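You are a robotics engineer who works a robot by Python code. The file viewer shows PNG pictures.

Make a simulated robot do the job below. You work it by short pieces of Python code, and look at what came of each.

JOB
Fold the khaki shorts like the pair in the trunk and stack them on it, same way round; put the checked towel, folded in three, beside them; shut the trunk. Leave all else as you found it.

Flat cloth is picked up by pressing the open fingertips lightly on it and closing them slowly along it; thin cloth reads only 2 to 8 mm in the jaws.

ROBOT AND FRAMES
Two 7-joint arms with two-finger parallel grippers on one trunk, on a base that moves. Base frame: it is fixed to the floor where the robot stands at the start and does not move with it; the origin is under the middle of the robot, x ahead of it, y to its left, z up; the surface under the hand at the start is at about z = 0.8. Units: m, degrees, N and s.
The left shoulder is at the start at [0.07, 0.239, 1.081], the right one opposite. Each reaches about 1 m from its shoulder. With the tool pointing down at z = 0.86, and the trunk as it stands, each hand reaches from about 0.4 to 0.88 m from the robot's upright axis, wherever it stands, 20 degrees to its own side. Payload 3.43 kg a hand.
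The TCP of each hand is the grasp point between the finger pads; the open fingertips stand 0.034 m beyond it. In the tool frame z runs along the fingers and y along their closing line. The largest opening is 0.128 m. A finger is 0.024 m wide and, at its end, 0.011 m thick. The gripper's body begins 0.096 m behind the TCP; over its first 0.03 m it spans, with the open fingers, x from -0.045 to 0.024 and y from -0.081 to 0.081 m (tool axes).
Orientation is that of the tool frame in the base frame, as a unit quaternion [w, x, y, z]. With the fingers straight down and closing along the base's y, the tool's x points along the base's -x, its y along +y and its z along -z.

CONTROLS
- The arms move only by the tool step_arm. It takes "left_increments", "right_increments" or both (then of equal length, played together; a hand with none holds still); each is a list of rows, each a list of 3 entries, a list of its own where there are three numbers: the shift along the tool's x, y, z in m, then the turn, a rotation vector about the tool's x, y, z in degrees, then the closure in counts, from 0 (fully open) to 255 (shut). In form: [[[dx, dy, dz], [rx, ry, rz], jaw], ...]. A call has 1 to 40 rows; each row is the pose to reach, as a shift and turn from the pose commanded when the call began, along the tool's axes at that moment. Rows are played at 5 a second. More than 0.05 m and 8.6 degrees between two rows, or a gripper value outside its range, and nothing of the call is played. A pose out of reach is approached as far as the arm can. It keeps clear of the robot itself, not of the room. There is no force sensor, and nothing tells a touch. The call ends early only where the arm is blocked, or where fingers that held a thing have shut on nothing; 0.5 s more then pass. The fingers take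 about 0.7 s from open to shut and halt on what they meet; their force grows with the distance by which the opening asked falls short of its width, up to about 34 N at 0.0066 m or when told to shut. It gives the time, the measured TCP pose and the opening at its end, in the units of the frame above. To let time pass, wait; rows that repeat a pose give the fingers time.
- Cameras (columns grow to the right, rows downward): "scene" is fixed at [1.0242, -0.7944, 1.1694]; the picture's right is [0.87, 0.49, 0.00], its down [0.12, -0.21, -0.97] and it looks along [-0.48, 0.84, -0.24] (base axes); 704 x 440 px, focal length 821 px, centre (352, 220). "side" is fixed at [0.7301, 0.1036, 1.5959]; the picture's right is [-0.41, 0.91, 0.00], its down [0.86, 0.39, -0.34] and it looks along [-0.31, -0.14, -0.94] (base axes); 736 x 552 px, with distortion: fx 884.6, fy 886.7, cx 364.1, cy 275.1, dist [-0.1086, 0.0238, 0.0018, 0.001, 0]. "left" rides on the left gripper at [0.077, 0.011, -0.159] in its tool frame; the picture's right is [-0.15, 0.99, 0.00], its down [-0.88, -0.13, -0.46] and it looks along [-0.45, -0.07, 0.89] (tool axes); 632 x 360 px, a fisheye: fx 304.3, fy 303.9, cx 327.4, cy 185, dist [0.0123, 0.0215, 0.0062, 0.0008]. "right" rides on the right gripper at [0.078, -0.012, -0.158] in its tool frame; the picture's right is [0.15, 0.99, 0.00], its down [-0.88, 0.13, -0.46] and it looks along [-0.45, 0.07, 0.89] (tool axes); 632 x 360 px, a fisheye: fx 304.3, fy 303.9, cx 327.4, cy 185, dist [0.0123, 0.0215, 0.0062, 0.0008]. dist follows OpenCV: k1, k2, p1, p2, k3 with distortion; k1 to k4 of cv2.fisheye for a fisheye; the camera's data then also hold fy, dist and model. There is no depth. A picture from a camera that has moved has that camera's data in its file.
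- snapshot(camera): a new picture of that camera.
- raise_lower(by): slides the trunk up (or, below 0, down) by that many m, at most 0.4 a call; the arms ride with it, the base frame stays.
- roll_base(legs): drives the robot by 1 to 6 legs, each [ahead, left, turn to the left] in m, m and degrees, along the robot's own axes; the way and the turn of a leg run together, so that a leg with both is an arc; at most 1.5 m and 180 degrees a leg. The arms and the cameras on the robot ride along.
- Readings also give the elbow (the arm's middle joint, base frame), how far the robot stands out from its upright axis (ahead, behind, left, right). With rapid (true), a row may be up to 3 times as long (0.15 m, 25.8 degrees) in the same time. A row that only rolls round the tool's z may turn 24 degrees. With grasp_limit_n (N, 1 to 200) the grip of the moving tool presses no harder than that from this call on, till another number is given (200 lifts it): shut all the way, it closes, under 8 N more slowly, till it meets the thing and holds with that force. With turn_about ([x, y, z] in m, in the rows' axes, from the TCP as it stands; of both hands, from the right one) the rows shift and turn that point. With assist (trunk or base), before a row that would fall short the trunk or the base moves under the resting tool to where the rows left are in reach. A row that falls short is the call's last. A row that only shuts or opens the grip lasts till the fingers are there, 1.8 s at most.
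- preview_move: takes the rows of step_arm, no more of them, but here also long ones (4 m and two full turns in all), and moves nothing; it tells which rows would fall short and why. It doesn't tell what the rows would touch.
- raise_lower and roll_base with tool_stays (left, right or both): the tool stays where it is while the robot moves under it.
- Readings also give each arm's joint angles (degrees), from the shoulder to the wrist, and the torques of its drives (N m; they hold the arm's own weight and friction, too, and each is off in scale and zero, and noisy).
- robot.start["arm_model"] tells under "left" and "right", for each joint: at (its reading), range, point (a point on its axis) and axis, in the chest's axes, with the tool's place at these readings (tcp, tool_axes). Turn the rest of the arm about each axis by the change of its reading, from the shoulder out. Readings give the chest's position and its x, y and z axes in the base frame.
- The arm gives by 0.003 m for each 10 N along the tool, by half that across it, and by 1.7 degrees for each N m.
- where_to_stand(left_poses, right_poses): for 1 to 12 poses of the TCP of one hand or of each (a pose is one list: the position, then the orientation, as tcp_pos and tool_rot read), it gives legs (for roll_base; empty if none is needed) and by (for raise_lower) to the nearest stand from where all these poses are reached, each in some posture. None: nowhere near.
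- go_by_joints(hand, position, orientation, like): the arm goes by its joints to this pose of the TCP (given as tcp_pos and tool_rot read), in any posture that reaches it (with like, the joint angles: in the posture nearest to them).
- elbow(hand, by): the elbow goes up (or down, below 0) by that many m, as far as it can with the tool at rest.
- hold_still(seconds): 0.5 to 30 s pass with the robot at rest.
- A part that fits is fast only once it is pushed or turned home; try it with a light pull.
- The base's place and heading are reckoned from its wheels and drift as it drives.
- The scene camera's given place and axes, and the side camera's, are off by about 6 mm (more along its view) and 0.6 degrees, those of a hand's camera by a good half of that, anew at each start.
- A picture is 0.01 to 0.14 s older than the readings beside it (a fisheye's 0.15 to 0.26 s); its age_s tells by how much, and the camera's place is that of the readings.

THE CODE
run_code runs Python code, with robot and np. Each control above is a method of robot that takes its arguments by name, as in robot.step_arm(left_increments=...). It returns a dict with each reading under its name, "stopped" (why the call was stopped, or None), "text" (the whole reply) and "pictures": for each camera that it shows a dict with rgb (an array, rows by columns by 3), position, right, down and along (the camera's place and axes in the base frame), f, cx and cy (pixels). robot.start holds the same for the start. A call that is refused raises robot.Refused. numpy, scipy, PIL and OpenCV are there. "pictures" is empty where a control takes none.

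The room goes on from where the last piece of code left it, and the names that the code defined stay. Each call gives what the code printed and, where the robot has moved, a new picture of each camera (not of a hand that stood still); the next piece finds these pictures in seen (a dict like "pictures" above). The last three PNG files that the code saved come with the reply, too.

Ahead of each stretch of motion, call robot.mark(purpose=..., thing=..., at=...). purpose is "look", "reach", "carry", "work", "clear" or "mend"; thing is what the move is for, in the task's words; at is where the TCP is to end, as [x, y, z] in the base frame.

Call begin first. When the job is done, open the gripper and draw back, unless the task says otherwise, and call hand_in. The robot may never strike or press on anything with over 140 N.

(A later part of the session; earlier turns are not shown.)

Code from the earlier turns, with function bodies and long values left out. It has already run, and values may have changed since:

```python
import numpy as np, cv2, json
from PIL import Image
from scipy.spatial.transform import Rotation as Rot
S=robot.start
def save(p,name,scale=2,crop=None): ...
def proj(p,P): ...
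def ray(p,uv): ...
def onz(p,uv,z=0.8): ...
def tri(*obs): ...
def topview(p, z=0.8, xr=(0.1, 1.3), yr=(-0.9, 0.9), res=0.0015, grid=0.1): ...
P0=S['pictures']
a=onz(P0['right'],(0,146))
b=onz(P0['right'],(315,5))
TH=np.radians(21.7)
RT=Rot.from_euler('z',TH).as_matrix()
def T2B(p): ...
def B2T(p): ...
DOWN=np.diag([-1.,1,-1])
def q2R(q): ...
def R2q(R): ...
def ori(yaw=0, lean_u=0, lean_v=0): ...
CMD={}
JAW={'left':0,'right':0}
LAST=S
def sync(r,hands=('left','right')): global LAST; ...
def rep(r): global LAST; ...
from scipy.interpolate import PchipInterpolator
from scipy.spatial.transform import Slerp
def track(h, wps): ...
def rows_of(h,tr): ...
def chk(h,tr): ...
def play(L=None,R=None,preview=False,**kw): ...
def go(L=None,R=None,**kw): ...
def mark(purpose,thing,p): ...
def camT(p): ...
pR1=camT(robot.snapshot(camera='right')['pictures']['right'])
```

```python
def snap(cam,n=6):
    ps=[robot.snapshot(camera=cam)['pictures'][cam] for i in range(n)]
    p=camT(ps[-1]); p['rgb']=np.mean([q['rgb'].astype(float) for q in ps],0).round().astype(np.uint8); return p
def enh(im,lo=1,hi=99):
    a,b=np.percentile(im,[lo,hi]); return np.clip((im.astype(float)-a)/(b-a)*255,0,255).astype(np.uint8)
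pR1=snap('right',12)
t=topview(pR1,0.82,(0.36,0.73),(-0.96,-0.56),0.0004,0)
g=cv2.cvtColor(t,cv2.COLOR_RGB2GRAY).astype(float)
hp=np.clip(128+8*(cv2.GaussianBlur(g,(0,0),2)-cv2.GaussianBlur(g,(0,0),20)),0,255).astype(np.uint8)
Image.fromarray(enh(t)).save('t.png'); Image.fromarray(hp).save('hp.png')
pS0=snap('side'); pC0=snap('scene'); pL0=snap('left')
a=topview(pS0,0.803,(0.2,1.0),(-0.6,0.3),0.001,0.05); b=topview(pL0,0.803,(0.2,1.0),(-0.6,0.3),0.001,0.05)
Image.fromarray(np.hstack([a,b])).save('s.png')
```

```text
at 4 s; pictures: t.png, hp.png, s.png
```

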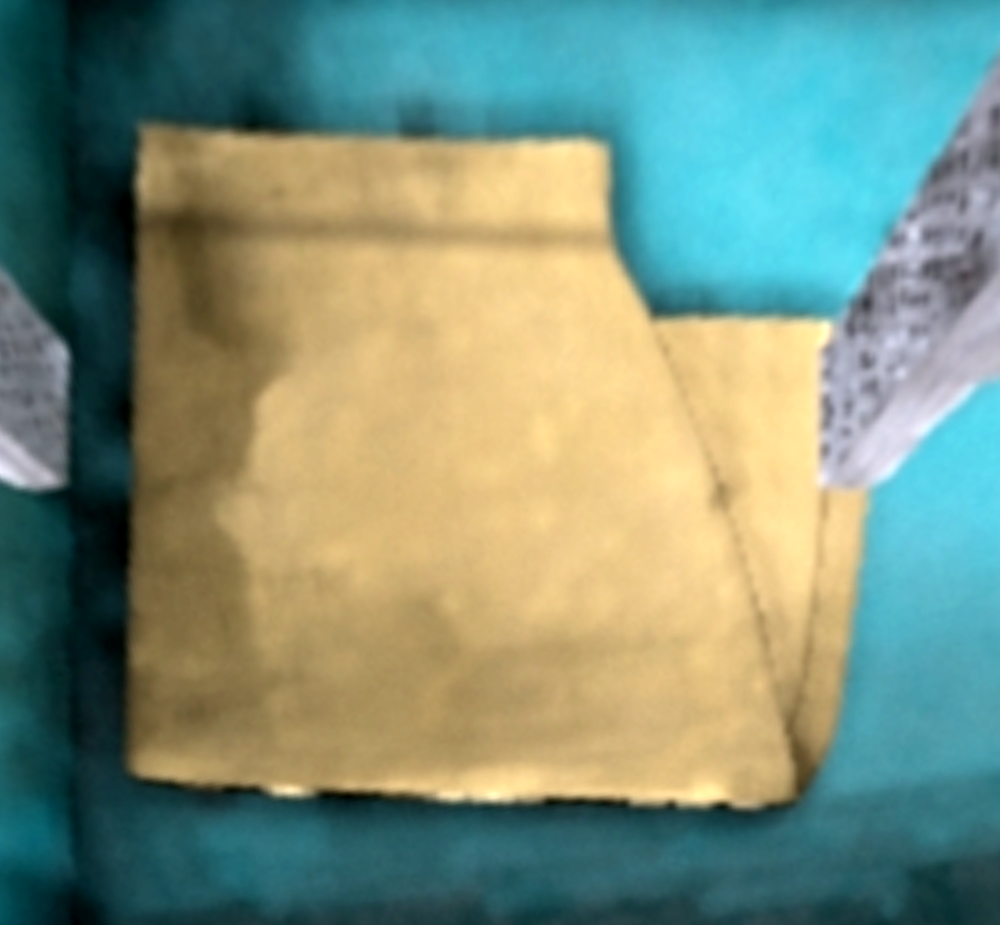

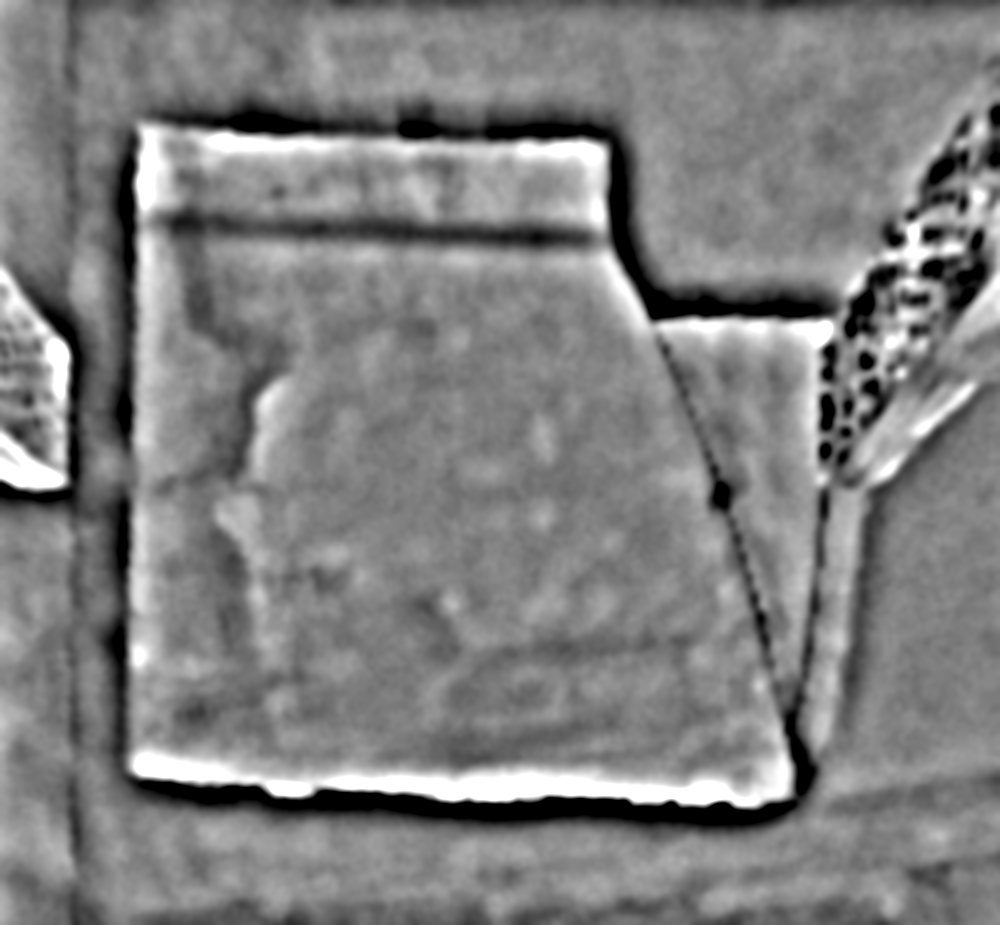

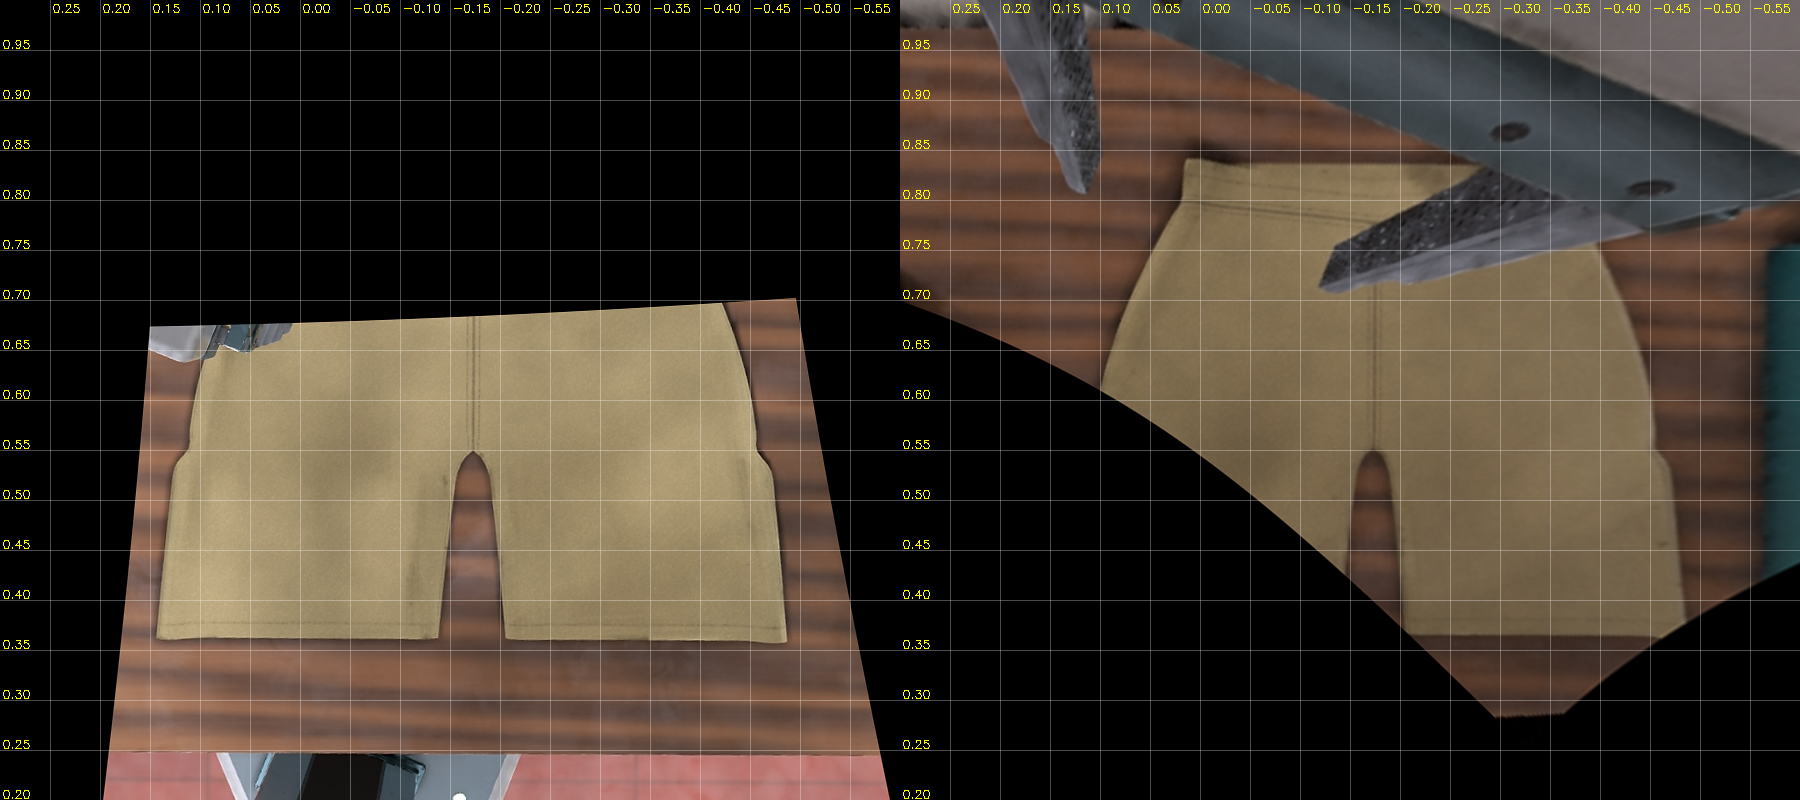

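```python
from scipy.optimize import least_squares
AM=S['arm_model']
def fk(h,q):
    m=AM[h]; R=np.eye(3); t=np.zeros(3); pts=[]
    for i in range(7):
        a=np.array(m['axis'][i]); a=a/np.linalg.norm(a); p=np.array(m['point'][i])
        pts.append(R@p+t)
        Ri=Rot.from_rotvec(a*np.radians(q[i]-m['at'][i])).as_matrix()
        t=t+R@(p-Ri@p); R=R@Ri
    return R@np.array(m['tcp'])+t,R@np.array(m['tool_axes']).T,np.array(pts)
def chest(st):
    u,v,hd,z=st; return np.array([u,v,z]),Rot.from_euler('z',hd,degrees=True).as_matrix()
def ik(h,p,R,st,q0,w=0.0003):
    c,C=chest(st); pl=C.T@(np.array(p)-c); Rl=C.T@R; rg=np.array(AM[h]['range']); q0=np.clip(q0,rg[:,0]+1.01,rg[:,1]-1.01)
    def f(q):
        a,b,_=fk(h,q); return np.r_[a-pl,0.3*Rot.from_matrix(b@Rl.T).as_rotvec(),w*np.radians(q-q0)*10]
    s=least_squares(f,q0,bounds=(rg[:,0]+1,rg[:,1]-1)); a,b,pts=fk(h,s.x)
    return s.x,np.linalg.norm(s.fun[:6]),pts@C.T+c
def stand_now(r=None):
    r=r or LAST; c=B2T(r['chest position']); return (c[0],c[1],r['robot x, y, heading'][2]-21.7,c[2])
def sim(h,poses,st,q0=None,verbose=True):
    q=np.array(q0 if q0 is not None else LAST[h+'_joint angles'],float); out=[]
    for p,R in poses:
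        q,e,pts=ik(h,p,R,st,q); out.append((q,e,pts))
        if verbose: print(h,np.round(p,3),'err %.3f'%e,q.round(0),'elb',pts[3].round(2),'wr',pts[5].round(2))
    return out
print(stand_now())
LP=[((0.80,-0.03,0.836),ori(0)),((0.80,-0.17,0.97),ori(0,8,15)),((0.80,-0.33,0.845),ori(0,15,35))]
RP=[((0.40,0.09,0.836),ori(0)),((0.40,-0.17,1.05),ori(0,0,15)),((0.40,-0.45,0.845),ori(0,0,35))]
for st in [(0,-0.2,-21.7,1.08),(0,-0.15,-35,1.08),(0.02,-0.22,-30,1.08)]:
    print(st); sim('left',LP,st); sim('right',RP,st,S['right_joint angles'])
def pose(p,R): return [float(x) for x in T2B(p)]+R2q(RT@R)
print(robot.where_to_stand(left_poses=[pose(*a) for a in LP],right_poses=[pose(*a) for a in RP])['text'])
# trunk corners
for n,uv in dict(fl=(479,39),fr=(15,15),br=(62,238)).items(): print(n,onz(pR1,uv,0.917))
for n,uv in dict(floor_fl=(440,46),floor_fr=(68,30),floor_br=(92,208),floor_bl=(390,250)).items(): print(n,onz(pR1,uv,0.805))
print(tri((camT(P0['right']),(62,187)),(pR1,(479,39))), tri((camT(P0['scene']),(11,353)),(pR1,(479,39))))
print('ref fold corner',tri((camT(P0['right']),(33,221)),(pR1,(240,56))))
```

```text
(np.float64(0.004274962964726555), np.float64(-0.0022393507206814084), -21.7, np.float64(1.0808))
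(0, -0.2, -21.7, 1.08)
left [ 0.8   -0.03   0.836] err 0.000 [  99.   50. -109.   74.   99.  -81.   44.] elb [0.54 0.18 1.12] wr [ 0.8  -0.03  1.07]
left [ 0.8  -0.17  0.97] err 0.000 [ 110.   30. -111.   69.   95.  -95.   57.] elb [0.56 0.03 1.2 ] wr [ 0.77 -0.23  1.2 ]
left [ 0.8   -0.33   0.845] err 0.000 [  93.   -4. -121.   32.   86.  -97.   55.] elb [ 0.52 -0.21  1.09] wr [ 0.74 -0.46  1.03]
right [0.4   0.09  0.836] err 0.129 [ 85. -22. -90.  95.  85. -77.  96.] elb [ 0.4  -0.41  1.05] wr [ 0.4  -0.07  1.06]
right [ 0.4  -0.17  1.05] err 0.000 [101.  -3. -69. 106. 106. -91.  92.] elb [ 0.38 -0.55  1.17] wr [ 0.4  -0.23  1.28]
right [ 0.4   -0.45   0.845] err 0.000 [ 68.  43. -68. 119. 101. -76.  50.] elb [ 0.16 -0.82  0.97] wr [ 0.4  -0.59  1.04]
(0, -0.15, -35, 1.08)
left [ 0.8   -0.03   0.836] err 0.000 [ 103.   67. -111.   85.   96.  -82.   52.] elb [0.57 0.21 1.12] wr [ 0.8  -0.03  1.07]
left [ 0.8  -0.17  0.97] err 0.000 [ 113.   45. -112.   79.   94.  -98.   65.] elb [0.6  0.06 1.2 ] wr [ 0.77 -0.23  1.2 ]
left [ 0.8   -0.33   0.845] err 0.000 [  96.   13. -120.   47.   86. -100.   66.] elb [ 0.58 -0.18  1.11] wr [ 0.74 -0.46  1.03]
right [0.4   0.09  0.836] err 0.161 [ 82. -22. -90. 102.  82. -76.  89.] elb [ 0.34 -0.45  1.03] wr [ 0.38 -0.11  1.05]
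right [ 0.4  -0.17  1.05] err 0.000 [ 99. -10. -67. 100. 107. -94.  80.] elb [ 0.31 -0.54  1.16] wr [ 0.4  -0.23  1.28]
right [ 0.4   -0.45   0.845] err 0.000 [ 68.  29. -66. 104. 103. -86.  38.] elb [ 0.11 -0.74  0.95] wr [ 0.4  -0.59  1.04]
(0.02, -0.22, -30, 1.08)
left [ 0.8   -0.03   0.836] err 0.000 [ 104.   68. -111.   87.   96.  -82.   48.] elb [0.55 0.19 1.11] wr [ 0.8  -0.03  1.07]
left [ 0.8  -0.17  0.97] err 0.000 [ 114.   47. -112.   85.   93.  -98.   64.] elb [0.6  0.06 1.2 ] wr [ 0.77 -0.23  1.2 ]
left [ 0.8   -0.33   0.845] err 0.000 [  98.   17. -119.   62.   85. -100.   72.] elb [ 0.6  -0.17  1.13] wr [ 0.74 -0.46  1.03]
right [0.4   0.09  0.836] err 0.189 [ 80. -22. -90. 102.  80. -74.  94.] elb [ 0.38 -0.49  1.02] wr [ 0.39 -0.15  1.04]
right [ 0.4  -0.17  1.05] err 0.000 [100. -13. -67. 102. 105. -93.  90.] elb [ 0.37 -0.55  1.17] wr [ 0.4  -0.23  1.28]
right [ 0.4   -0.45   0.845] err 0.000 [ 66.  31. -67. 117.  99. -81.  51.] elb [ 0.17 -0.81  0.94] wr [ 0.4  -0.59  1.04]
legs: None
by: None
fl [ 0.3401 -0.5804  0.917 ]
fr [ 0.345 -1.249  0.917]
br [ 0.7618 -1.2482  0.917 ]
floor_fl [ 0.356  -0.5881  0.805 ]
floor_fr [ 0.3746 -1.2428  0.805 ]
floor_br [ 0.7578 -1.2486  0.805 ]
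floor_bl [ 0.7515 -0.5796  0.805 ]
(array([ 0.3423, -0.5784,  0.9139]), [0.0026, 0.0026]) (array([ 0.3373, -0.5887,  0.9268]), [0.0051, 0.0051])
ref fold corner (array([ 0.4182, -0.8948,  0.7988]), [0.0021, 0.0021])
at 4 s; pictures: scene, side
```

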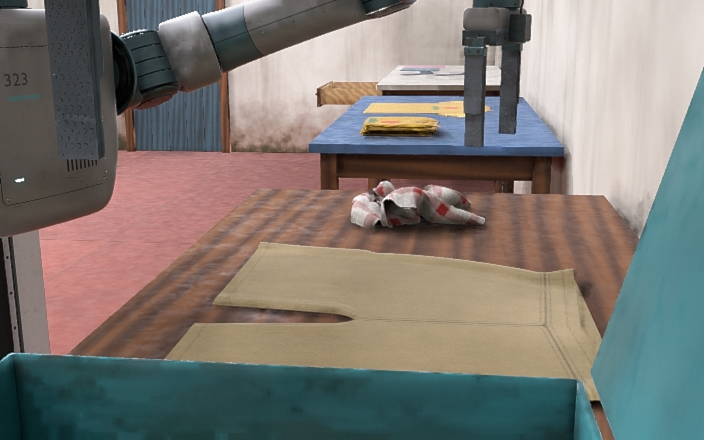

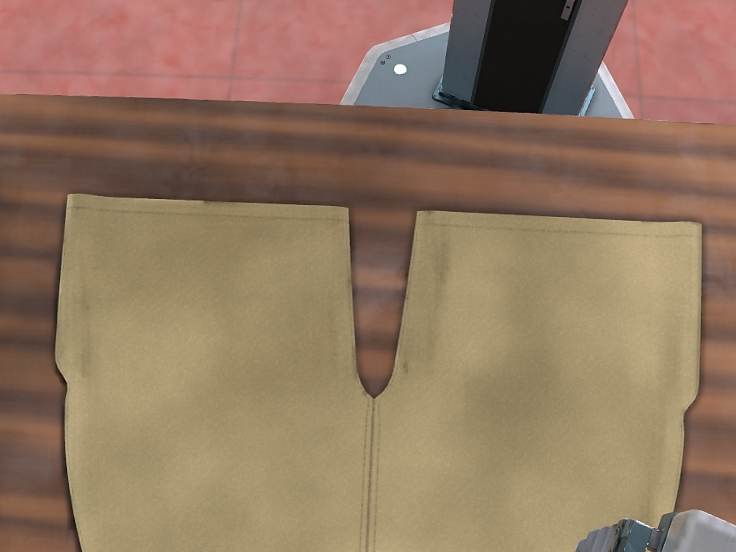

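```python
import itertools,time
def margin(h,q):
    rg=np.array(AM[h]['range']); m=np.minimum(q-rg[:,0],rg[:,1]-q); m[3]=min(q[3]-15,144-q[3]); return m.min()
FAR=[((0.79,-0.02,0.836),ori(0)),((0.79,-0.17,0.96),ori(0,10,12)),((0.79,-0.32,0.845),ori(0,20,30))]
NEAR=[((0.41,0.10,0.836),ori(0)),((0.41,-0.17,1.03),ori(0,0,12)),((0.41,-0.44,0.845),ori(0,0,30))]
res=[];t0=time.time()
for u,v,hd,z in itertools.product([0,0.03],[0,-0.05,-0.1,-0.15],[-30,-21.7,-10,0],[1.08,1.2]):
    st=(u,v,hd,z)
    a=sim('left',FAR,st,verbose=False); b=sim('right',NEAR,st,S['right_joint angles'],False)
    e=max(x[1] for x in a+b); m=[min(margin(h,x[0]) for x in o) for h,o in (('left',a),('right',b))]
    res.append((round(e,3),-min(m),st,np.round(m)))
for x in sorted(res,key=lambda x:x[:2])[:16]: print(x)
print(time.time()-t0)
go(L=[(10,p,R,0) for p,R in FAR],preview=True)
go(R=[(15,(0.41,-0.2,1.0),ori(0),0)]+[(10,p,R,0) for p,R in NEAR[:1]],preview=True)
```

```text
(np.float64(0.019), np.float64(4.828194565842258), (0.03, -0.05, -21.7, 1.08), array([-5.,  1.]))
(np.float64(0.024), np.float64(4.8396508769314615), (0.03, 0, -30, 1.08), array([-5.,  1.]))
(np.float64(0.027), np.float64(-1.000000000614456), (0.03, -0.15, -10, 1.2), array([1., 1.]))
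(np.float64(0.031), np.float64(-1.000000000001144), (0, -0.15, -10, 1.08), array([1., 1.]))
(np.float64(0.031), np.float64(4.928654357713111), (0.03, -0.05, -21.7, 1.2), array([-5.,  1.]))
(np.float64(0.033), np.float64(-1.000000000000231), (0.03, -0.15, -10, 1.08), array([1., 1.]))
(np.float64(0.033), np.float64(4.93021973388106), (0.03, 0, -30, 1.2), array([-5.,  1.]))
(np.float64(0.034), np.float64(-1.000000000010445), (0, -0.15, -10, 1.2), array([1., 1.]))
(np.float64(0.035), np.float64(4.97234507857544), (0, -0.05, -21.7, 1.08), array([-5.,  1.]))
(np.float64(0.036), np.float64(-1.000000009845639), (0.03, -0.1, -10, 1.08), array([1., 2.]))
(np.float64(0.036), np.float64(4.966042884489491), (0, 0, -30, 1.08), array([-5.,  1.]))
(np.float64(0.047), np.float64(-1.0000000000031157), (0.03, -0.1, -10, 1.2), array([1., 1.]))
(np.float64(0.047), np.float64(5.002021699426853), (0, -0.05, -21.7, 1.2), array([-5.,  1.]))
(np.float64(0.048), np.float64(3.5930705457966337), (0.03, -0.1, -21.7, 1.2), array([-4.,  1.]))
(np.float64(0.048), np.float64(4.9953933252357885), (0, 0, -30, 1.2), array([-5.,  1.]))
(np.float64(0.049), np.float64(1.203106129858286), (0.03, 0, -21.7, 1.08), array([-1.,  4.]))
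13.417144298553467
{'left': (np.float64(0.0356), np.float64(2.2))} 30
left hand would fall short: row 24, 25, 26, 27, 28, 29, 30 (row 24: the arm is stretched; short by 0.005 m and 1.0 degrees; no clear posture reaches the last pose from here; it does with the base 0.2 m ahead and 0.0 to the left; with assist the robot looks for a place from which the rows are in reach)
{'right': (np.float64(0.0409), np.float64(0.0))} 25
every row is in reach
at 4 s; pictures: scene, side
```

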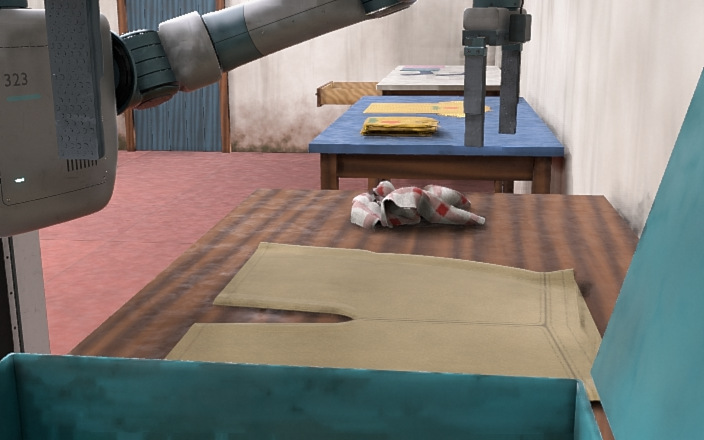

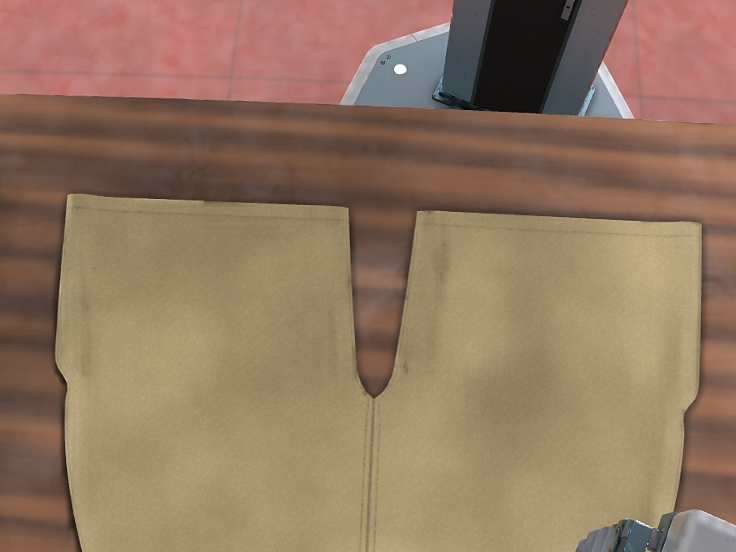

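```python
def jw(w): return float(np.clip(255*(1-w/0.128),0,255))
Lw=[(22,(0.805,-0.015,0.90),ori(0),jw(0.05))]
Rw=[(9,(0.42,-0.40,1.07),ori(0),jw(0.10)),(9,(0.395,-0.02,0.98),ori(0),jw(0.06)),(6,(0.392,0.105,0.90),ori(0),jw(0.05))]
go(L=Lw+[(5,(0.805,-0.015,0.836),None,None)],R=Rw+[(3,(0.392,0.11,0.836),None,None)],preview=True)
st=stand_now()
sim('left',[((0.805,-0.015,0.836),ori(0))],st); sim('right',[(a[1],a[2]) for a in Rw]+[((0.392,0.11,0.836),ori(0))],st)
for st2 in [(0,-0.3,-21.7,1.08),(0,-0.3,-10,1.08),(0,-0.35,-10,1.08)]:
    print(st2)
    sim('left',[((0.805,-0.172,0.96),ori(0)),((0.805,-0.32,0.84),ori(0,0,35)),((0.56,-0.215,0.84),ori(-90))],st2)
    sim('right',[((0.39,-0.172,1.08),ori(0)),((0.39,-0.45,0.84),ori(0,0,35)),((0.56,-0.42,0.84),ori(-90))],st2,S['right_joint angles'])
    sim('right',[((0.56,-0.42,0.84),ori(90))],st2,S['right_joint angles'])
```

```text
{'left': (np.float64(0.0143), np.float64(1.0)), 'right': (np.float64(0.0483), np.float64(0.0))} 27
every row is in reach
left [ 0.805 -0.015  0.836] err 0.000 [  97.   31. -107.   64.  101.  -81.   53.] elb [0.58 0.23 1.12] wr [ 0.81 -0.02  1.07]
right [ 0.42 -0.4   1.07] err 0.000 [ 124.   41. -102.  106.  117.  -94.   41.] elb [ 0.15 -0.6   1.27] wr [ 0.42 -0.4   1.31]
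right [ 0.395 -0.02   0.98 ] err 0.000 [123.  -2. -98. 110. 119. -71.  83.] elb [ 0.33 -0.34  1.31] wr [ 0.4  -0.02  1.22]
right [0.392 0.105 0.9  ] err 0.000 [ 118.  -21. -102.   99.  115.  -66.   90.] elb [ 0.36 -0.21  1.26] wr [0.39 0.11 1.14]
right [0.392 0.11  0.836] err 0.000 [ 106.  -22. -102.   99.  102.  -70.   96.] elb [ 0.39 -0.21  1.18] wr [0.39 0.11 1.07]
(0, -0.3, -21.7, 1.08)
left [ 0.805 -0.172  0.96 ] err 0.000 [ 108.   45. -106.   69.  103.  -92.   44.] elb [0.54 0.04 1.18] wr [ 0.81 -0.17  1.2 ]
left [ 0.805 -0.32   0.84 ] err 0.000 [  94.    8. -119.   37.   92. -103.   47.] elb [ 0.56 -0.23  1.1 ] wr [ 0.8  -0.46  1.03]
left [ 0.56  -0.215  0.84 ] err 0.000 [ 102.   56. -106.  124.   92.  -81.   -2.] elb [0.52 0.12 1.13] wr [ 0.56 -0.22  1.08]
right [ 0.39  -0.172  1.08 ] err 0.000 [116. -21. -74.  86. 114. -98.  90.] elb [ 0.36 -0.5   1.26] wr [ 0.39 -0.17  1.32]
right [ 0.39 -0.45  0.84] err 0.000 [ 74.  34. -78. 124.  95. -67.  65.] elb [ 0.23 -0.88  0.98] wr [ 0.39 -0.59  1.03]
right [ 0.56 -0.42  0.84] err 0.000 [ 90.   4. -90.  87.  90. -90. 152.] elb [ 0.37 -0.7   1.08] wr [ 0.56 -0.42  1.08]
right [ 0.56 -0.42  0.84] err 0.000 [ 91.   4. -92.  87.  91. -88. -28.] elb [ 0.37 -0.7   1.09] wr [ 0.56 -0.42  1.08]
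(0, -0.3, -10, 1.08)
left [ 0.805 -0.172  0.96 ] err 0.000 [ 104.   25. -104.   53.  105.  -92.   37.] elb [0.52 0.   1.18] wr [ 0.8  -0.17  1.2 ]
left [ 0.805 -0.32   0.84 ] err 0.023 [  89.  -15. -119.   10.   89. -101.   32.] elb [ 0.48 -0.28  1.06] wr [ 0.78 -0.44  1.04]
left [ 0.56  -0.215  0.84 ] err 0.000 [  98.   40. -102.  115.   93.  -81.   -7.] elb [0.49 0.11 1.13] wr [ 0.56 -0.22  1.08]
right [ 0.39  -0.172  1.08 ] err 0.000 [114. -11. -76.  93. 115. -97.  99.] elb [ 0.41 -0.5   1.26] wr [ 0.39 -0.17  1.32]
right [ 0.39 -0.45  0.84] err 0.000 [ 75.  49. -81. 133.  93. -62.  71.] elb [ 0.26 -0.9   1.01] wr [ 0.39 -0.59  1.03]
right [ 0.56 -0.42  0.84] err 0.000 [ 91.  19. -93.  99.  91. -88. 160.] elb [ 0.41 -0.72  1.09] wr [ 0.56 -0.42  1.08]
right [ 0.56 -0.42  0.84] err 0.000 [ 90.  19. -91.  99.  90. -89. -20.] elb [ 0.41 -0.72  1.08] wr [ 0.56 -0.42  1.08]
(0, -0.35, -10, 1.08)
left [ 0.805 -0.172  0.96 ] err 0.000 [ 105.   30. -104.   55.  105.  -92.   34.] elb [ 0.51 -0.01  1.17] wr [ 0.8  -0.17  1.2 ]
left [ 0.805 -0.32   0.84 ] err 0.005 [  89.  -11. -120.   11.   89. -101.   29.] elb [ 0.49 -0.31  1.06] wr [ 0.8  -0.45  1.03]
left [ 0.56  -0.215  0.84 ] err 0.000 [ 100.   47. -104.  117.   93.  -81.  -11.] elb [0.46 0.11 1.13] wr [ 0.56 -0.22  1.08]
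right [ 0.39  -0.172  1.08 ] err 0.000 [115. -17. -76.  85. 114. -98.  97.] elb [ 0.4  -0.51  1.26] wr [ 0.39 -0.17  1.32]
right [ 0.39 -0.45  0.84] err 0.000 [ 74.  41. -80. 134.  87. -63.  80.] elb [ 0.3  -0.91  0.99] wr [ 0.39 -0.59  1.03]
right [ 0.56 -0.42  0.84] err 0.000 [ 90.  13. -91.  96.  90. -89. 163.] elb [ 0.43 -0.73  1.08] wr [ 0.56 -0.42  1.08]
right [ 0.56 -0.42  0.84] err 0.000 [ 90.  13. -92.  96.  91. -88. -17.] elb [ 0.43 -0.73  1.08] wr [ 0.56 -0.42  1.08]
at 4 s; pictures: scene, side
```

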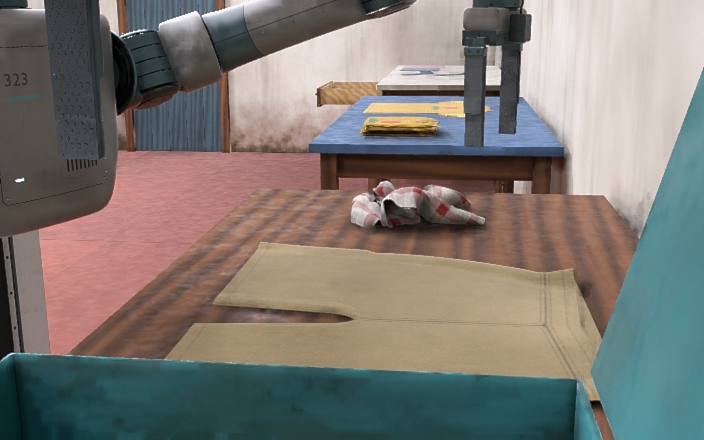

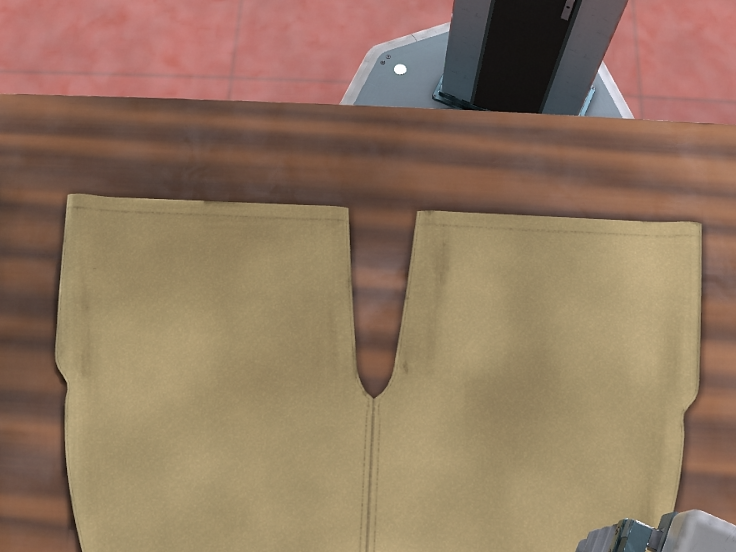

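```python
mark('reach','khaki shorts, left edge',(0.392,0.105,0.90))
r=go(L=Lw,R=Rw)
print(r['left_joint torques'],r['right_joint torques'])
pR2=snap('right',4); pL2=snap('left',4)
a=topview(pR2,0.803,(0.3,0.55),(-0.05,0.25),0.0004,0.02); b=topview(pL2,0.803,(0.7,0.95),(-0.17,0.13),0.0004,0.02)
Image.fromarray(np.hstack([a,b])).save('s.png')
```

```text
t 10.4 stopped None base [-0.0017, 0.0046, -0.0] chest z 1.0813
  left uvz [ 0.8037 -0.0145  0.9013] err [-0.0013  0.0005  0.0013] 0.2 deg w 0.0499 q [101.9, 31.2, -104.5, 65.3, 102.4, -86.8, 54.1] elb [0.58 0.24 1.15]
  right uvz [0.3915 0.1054 0.9006] err [-0.0005  0.0004  0.0006] 0.2 deg w 0.0499 q [116.2, -20.1, -99.1, 100.5, 111.9, -68.8, 92.8] elb [ 0.37 -0.21  1.25]
[31.28, -1.43, 8.08, -2.22, 0.02, -0.04, -0.19] [18.23, 8.95, 7.06, -5.16, 0.14, -0.12, -0.38]
Traceback (most recent call last):
  File "code10", line 7, in <module>
    Image.fromarray(np.hstack([a,b])).save('s.png')
                    ~~~~~~~~~^^^^^^^
ValueError: all the input array dimensions except for the concatenation axis must match exactly, but along dimension 0, the array at index 0 has size 626 and the array at index 1 has size 625
at 10 s; pictures: scene, right, left, side
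```

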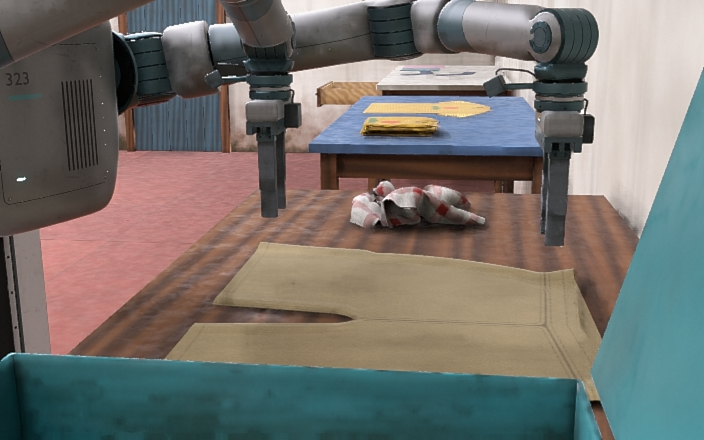

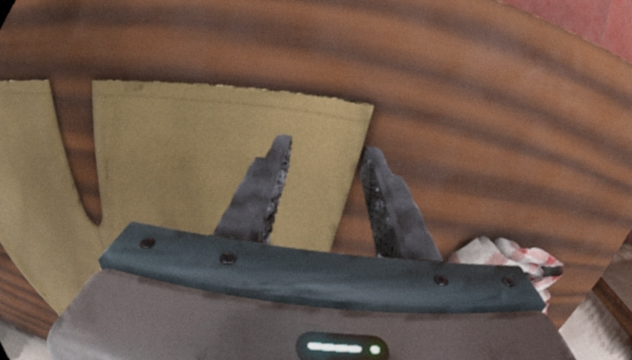

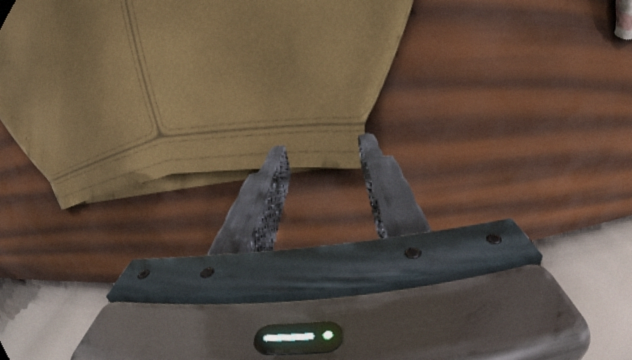

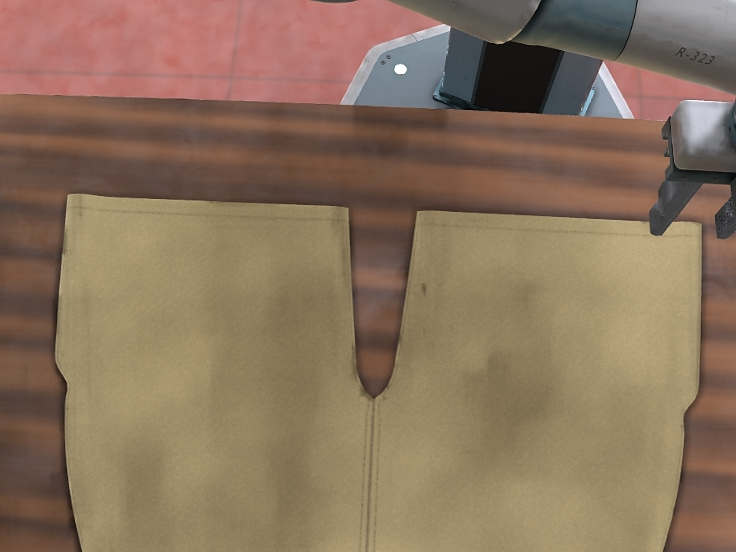

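```python
def hs(*ims):
    H=max(i.shape[0] for i in ims); return np.hstack([np.pad(i,((0,H-i.shape[0]),(0,4),(0,0))) for i in ims])
Image.fromarray(hs(a,b)).save('s.png')
pR0=camT(P0['right'])
print('hem outer L',tri((pR0,(588,63)),(pR2,(374,105)),(pS0,(702,222))))
print('hem inner L',tri((pR0,(412,85)),(pR2,(93,80)),(pS0,(417,211)),(pR1,(616,111))))
print('hem inner R',tri((pR0,(358,96)),(pR2,(49,80)),(pS0,(349,207)),(pR1,(597,103))))
print('crotch',tri((pR0,(403,216)),(pR2,(99,226)),(pS0,(374,398)),(pR1,(577,187)),(pL0,(139,82))))
print('waist R',tri((pL2,(62,209)),(pR1,(537,281))),onz(pL2,(62,209),0.805))
print('band L',tri((pL2,(365,122)),(pL0,(349,158)),(pC0,(545,272))))
print('band mid',tri((pL2,(160,135)),(pC0,(545,325))))
save(pL2,'l.png',3,(0,80,450,260)); save(pC0,'c.png',5,(450,230,650,420))
```

```text
hem outer L (array([0.3622, 0.1423, 0.8025]), [0.0018, 0.0014, 0.003])
hem inner L (array([ 0.3619, -0.139 ,  0.7983]), [0.0017, 0.0022, 0.0021, 0.0015])
hem inner R (array([ 0.362 , -0.2072,  0.7983]), [0.0021, 0.0024, 0.0037, 0.002])
crotch (array([ 0.549 , -0.1733,  0.8003]), [0.0038, 0.0039, 0.0012, 0.0026, 0.0038])
waist R (array([ 0.7789, -0.2289,  0.8881]), [0.0219, 0.0219]) [ 0.8391 -0.3694  0.805 ]
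band L (array([0.7909, 0.0191, 0.8163]), [0.0053, 0.0054, 0.0104])
band mid (array([ 0.7708, -0.1702,  0.8075]), [0.0068, 0.0068])
at 10 s; pictures: s.png, l.png, c.png
```

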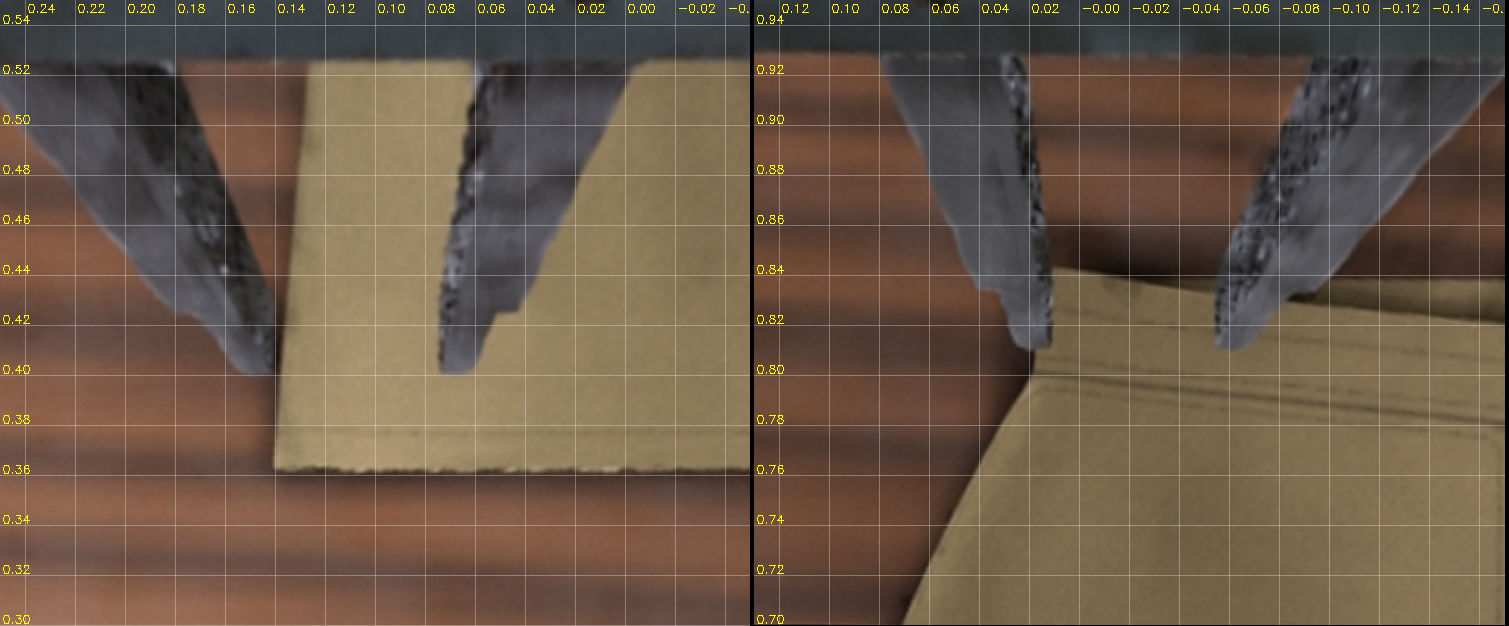

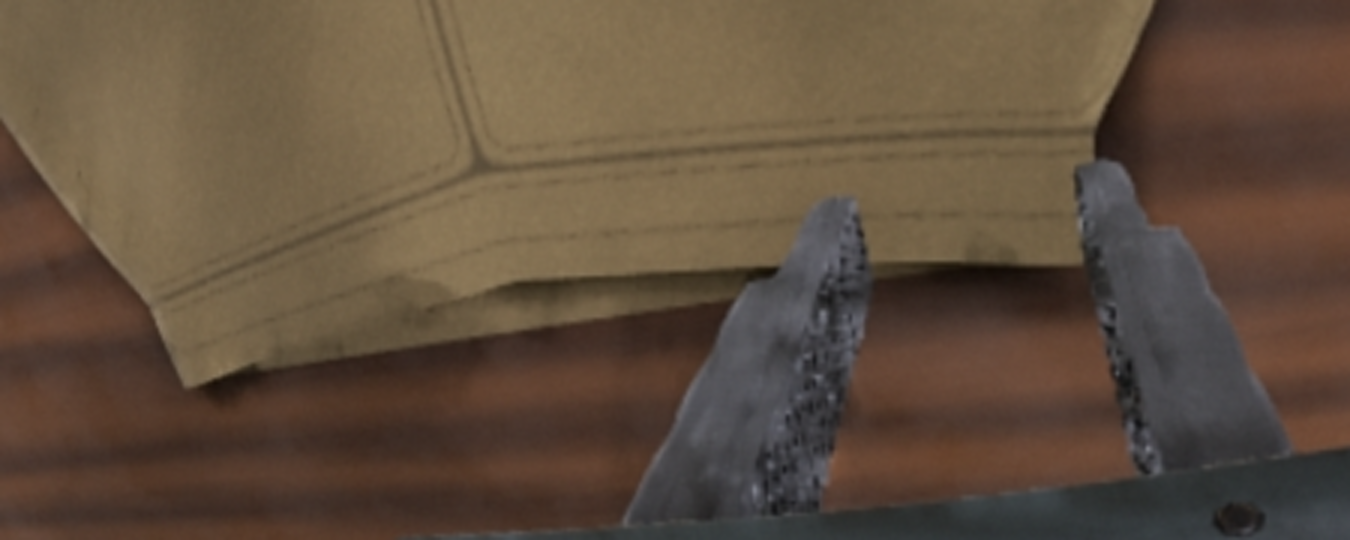

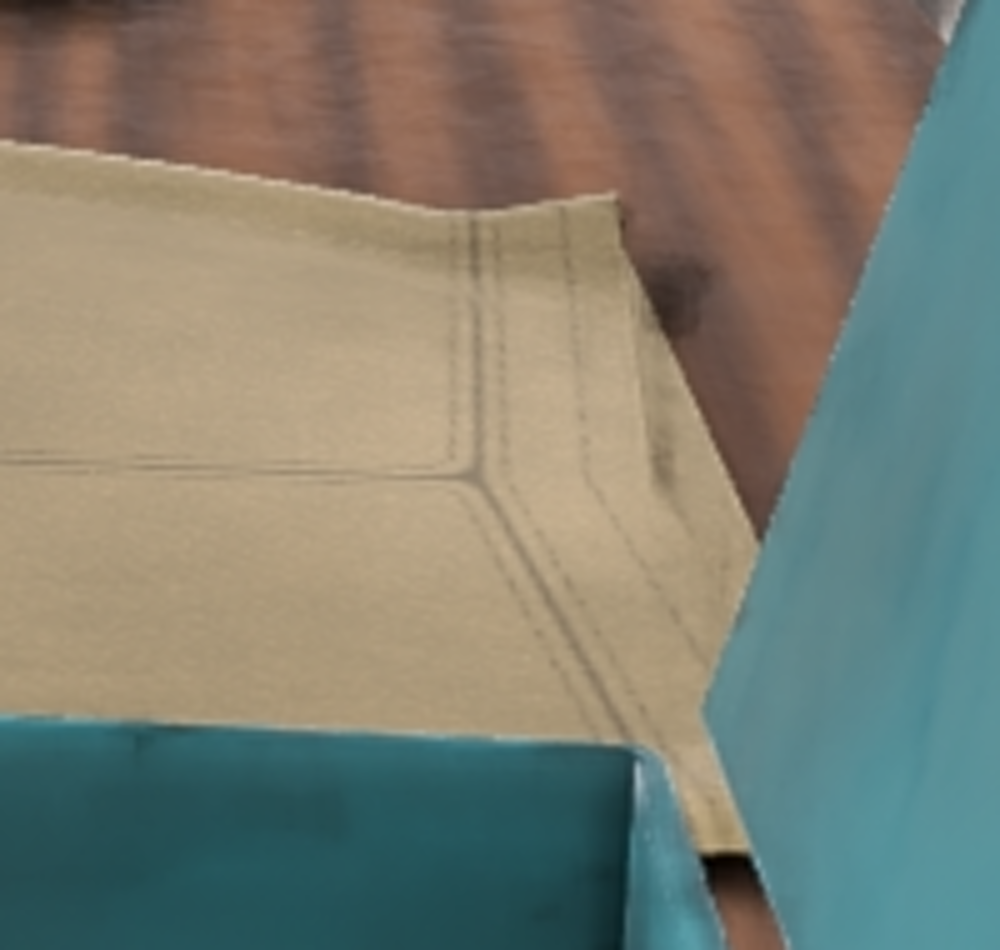

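```python
def tq(r): print('   tq',r['left_joint torques'],r['right_joint torques'])
mark('reach','khaki shorts, left edge',(0.392,0.107,0.834))
r=go(L=[(5,(0.806,-0.014,0.838),None,None)],R=[(5,(0.392,0.107,0.838),None,None)]); tq(r)
r=go(L=[(2,(0.806,-0.014,0.833),None,None)],R=[(2,(0.392,0.107,0.833),None,None)]); tq(r)
```

```text
t 11.9 stopped None base [-0.0017, 0.0046, -0.0] chest z 1.0805
  left uvz [ 0.8053 -0.014   0.8393] err [-0.0007  0.      0.0013] 0.3 deg w 0.0499 q [97.8, 31.2, -106.6, 65.7, 101.0, -81.4, 54.3] elb [0.58 0.24 1.12]
  right uvz [0.3916 0.1071 0.8391] err [-0.0004  0.0001  0.0011] 0.1 deg w 0.0499 q [111.0, -22.3, -104.5, 100.9, 106.1, -65.2, 95.5] elb [ 0.38 -0.2   1.21]
   tq [30.65, -0.93, 7.78, -1.58, -0.1, 0.12, -0.09] [19.24, 6.73, 7.3, -4.86, 0.11, -0.12, -0.28]
t 12.5 stopped None base [-0.0017, 0.0046, -0.0] chest z 1.0807
  left uvz [ 0.8049 -0.0139  0.8376] err [-0.0011  0.0001  0.0046] 0.3 deg w 0.0499 q [97.5, 31.3, -106.6, 65.7, 100.8, -81.1, 54.3] elb [0.58 0.24 1.12]
  right uvz [0.3911 0.1069 0.836 ] err [-0.0009 -0.0001  0.003 ] 0.3 deg w 0.0499 q [110.7, -22.5, -104.9, 100.8, 105.7, -65.0, 95.6] elb [ 0.38 -0.2   1.21]
   tq [26.9, -1.12, 6.55, -1.37, 0.08, 0.04, -0.19] [17.26, 5.57, 6.0, -3.85, 0.28, 0.07, -0.4]
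at 13 s; pictures: scene, right, left, side
```

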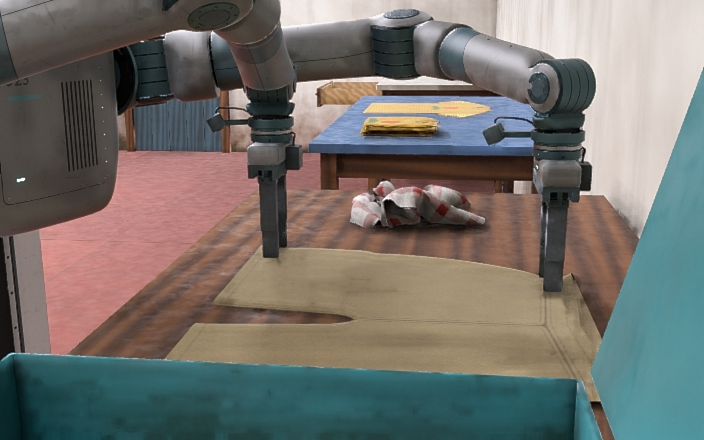

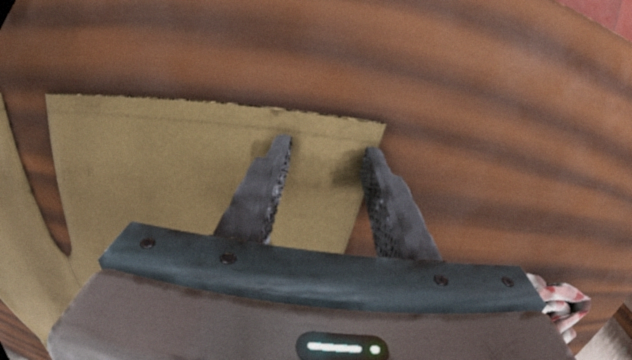

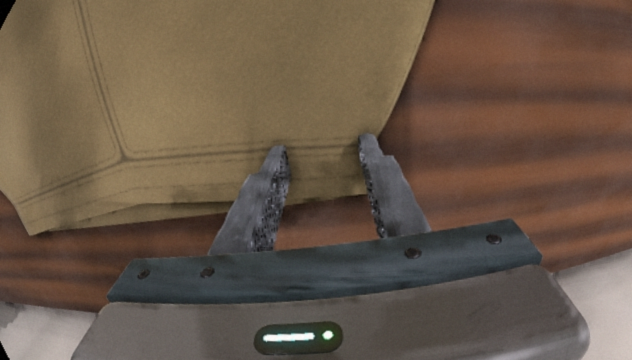

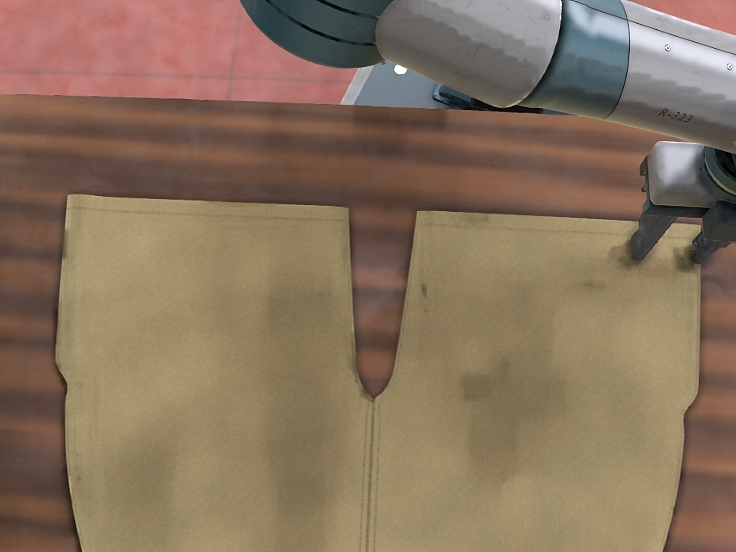

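```python
def pinch_track(h,shift,n=10,hold=2):
    p0,R0=CMD[h]; j0=JAW[h]; out=[]
    for i in range(1,n+hold+1):
        out.append((p0+np.array(shift)*min(1,(i+0.5)/n),R0,j0+(255-j0)*min(1,i/n)))
    return out
mark('work','khaki shorts, pinch the left edge',(0.392,0.088,0.834))
r=play(pinch_track('left',(0,-0.019,0.0005)),pinch_track('right',(0,-0.019,0))); tq(r)
save(snap('right',2),'r.png',3,(180,60,480,260)); save(snap('left',2),'l.png',3,(180,60,480,260)); save(snap('scene',2),'c.png',3,(200,190,640,340))
```

```text
t 15.3 stopped None base [-0.0017, 0.0046, -0.0] chest z 1.0805
  left uvz [ 0.8042 -0.0315  0.8382] err [-0.0018  0.0015  0.0047] 0.2 deg w 0.0066 q [97.1, 29.1, -105.9, 63.7, 100.9, -81.6, 54.7] elb [0.58 0.22 1.12]
  right uvz [0.392  0.0888 0.8372] err [-0.      0.0008  0.0042] 0.4 deg w 0.0035 q [110.7, -19.9, -105.2, 103.5, 104.7, -64.4, 95.7] elb [ 0.39 -0.22  1.21]
   tq [27.55, -1.94, 6.37, -0.76, 0.2, 0.79, -0.11] [16.44, 5.12, 4.18, -2.48, 0.74, -0.59, -0.29]
at 15 s; pictures: scene, right, left, side, r.png, l.png, c.png
```

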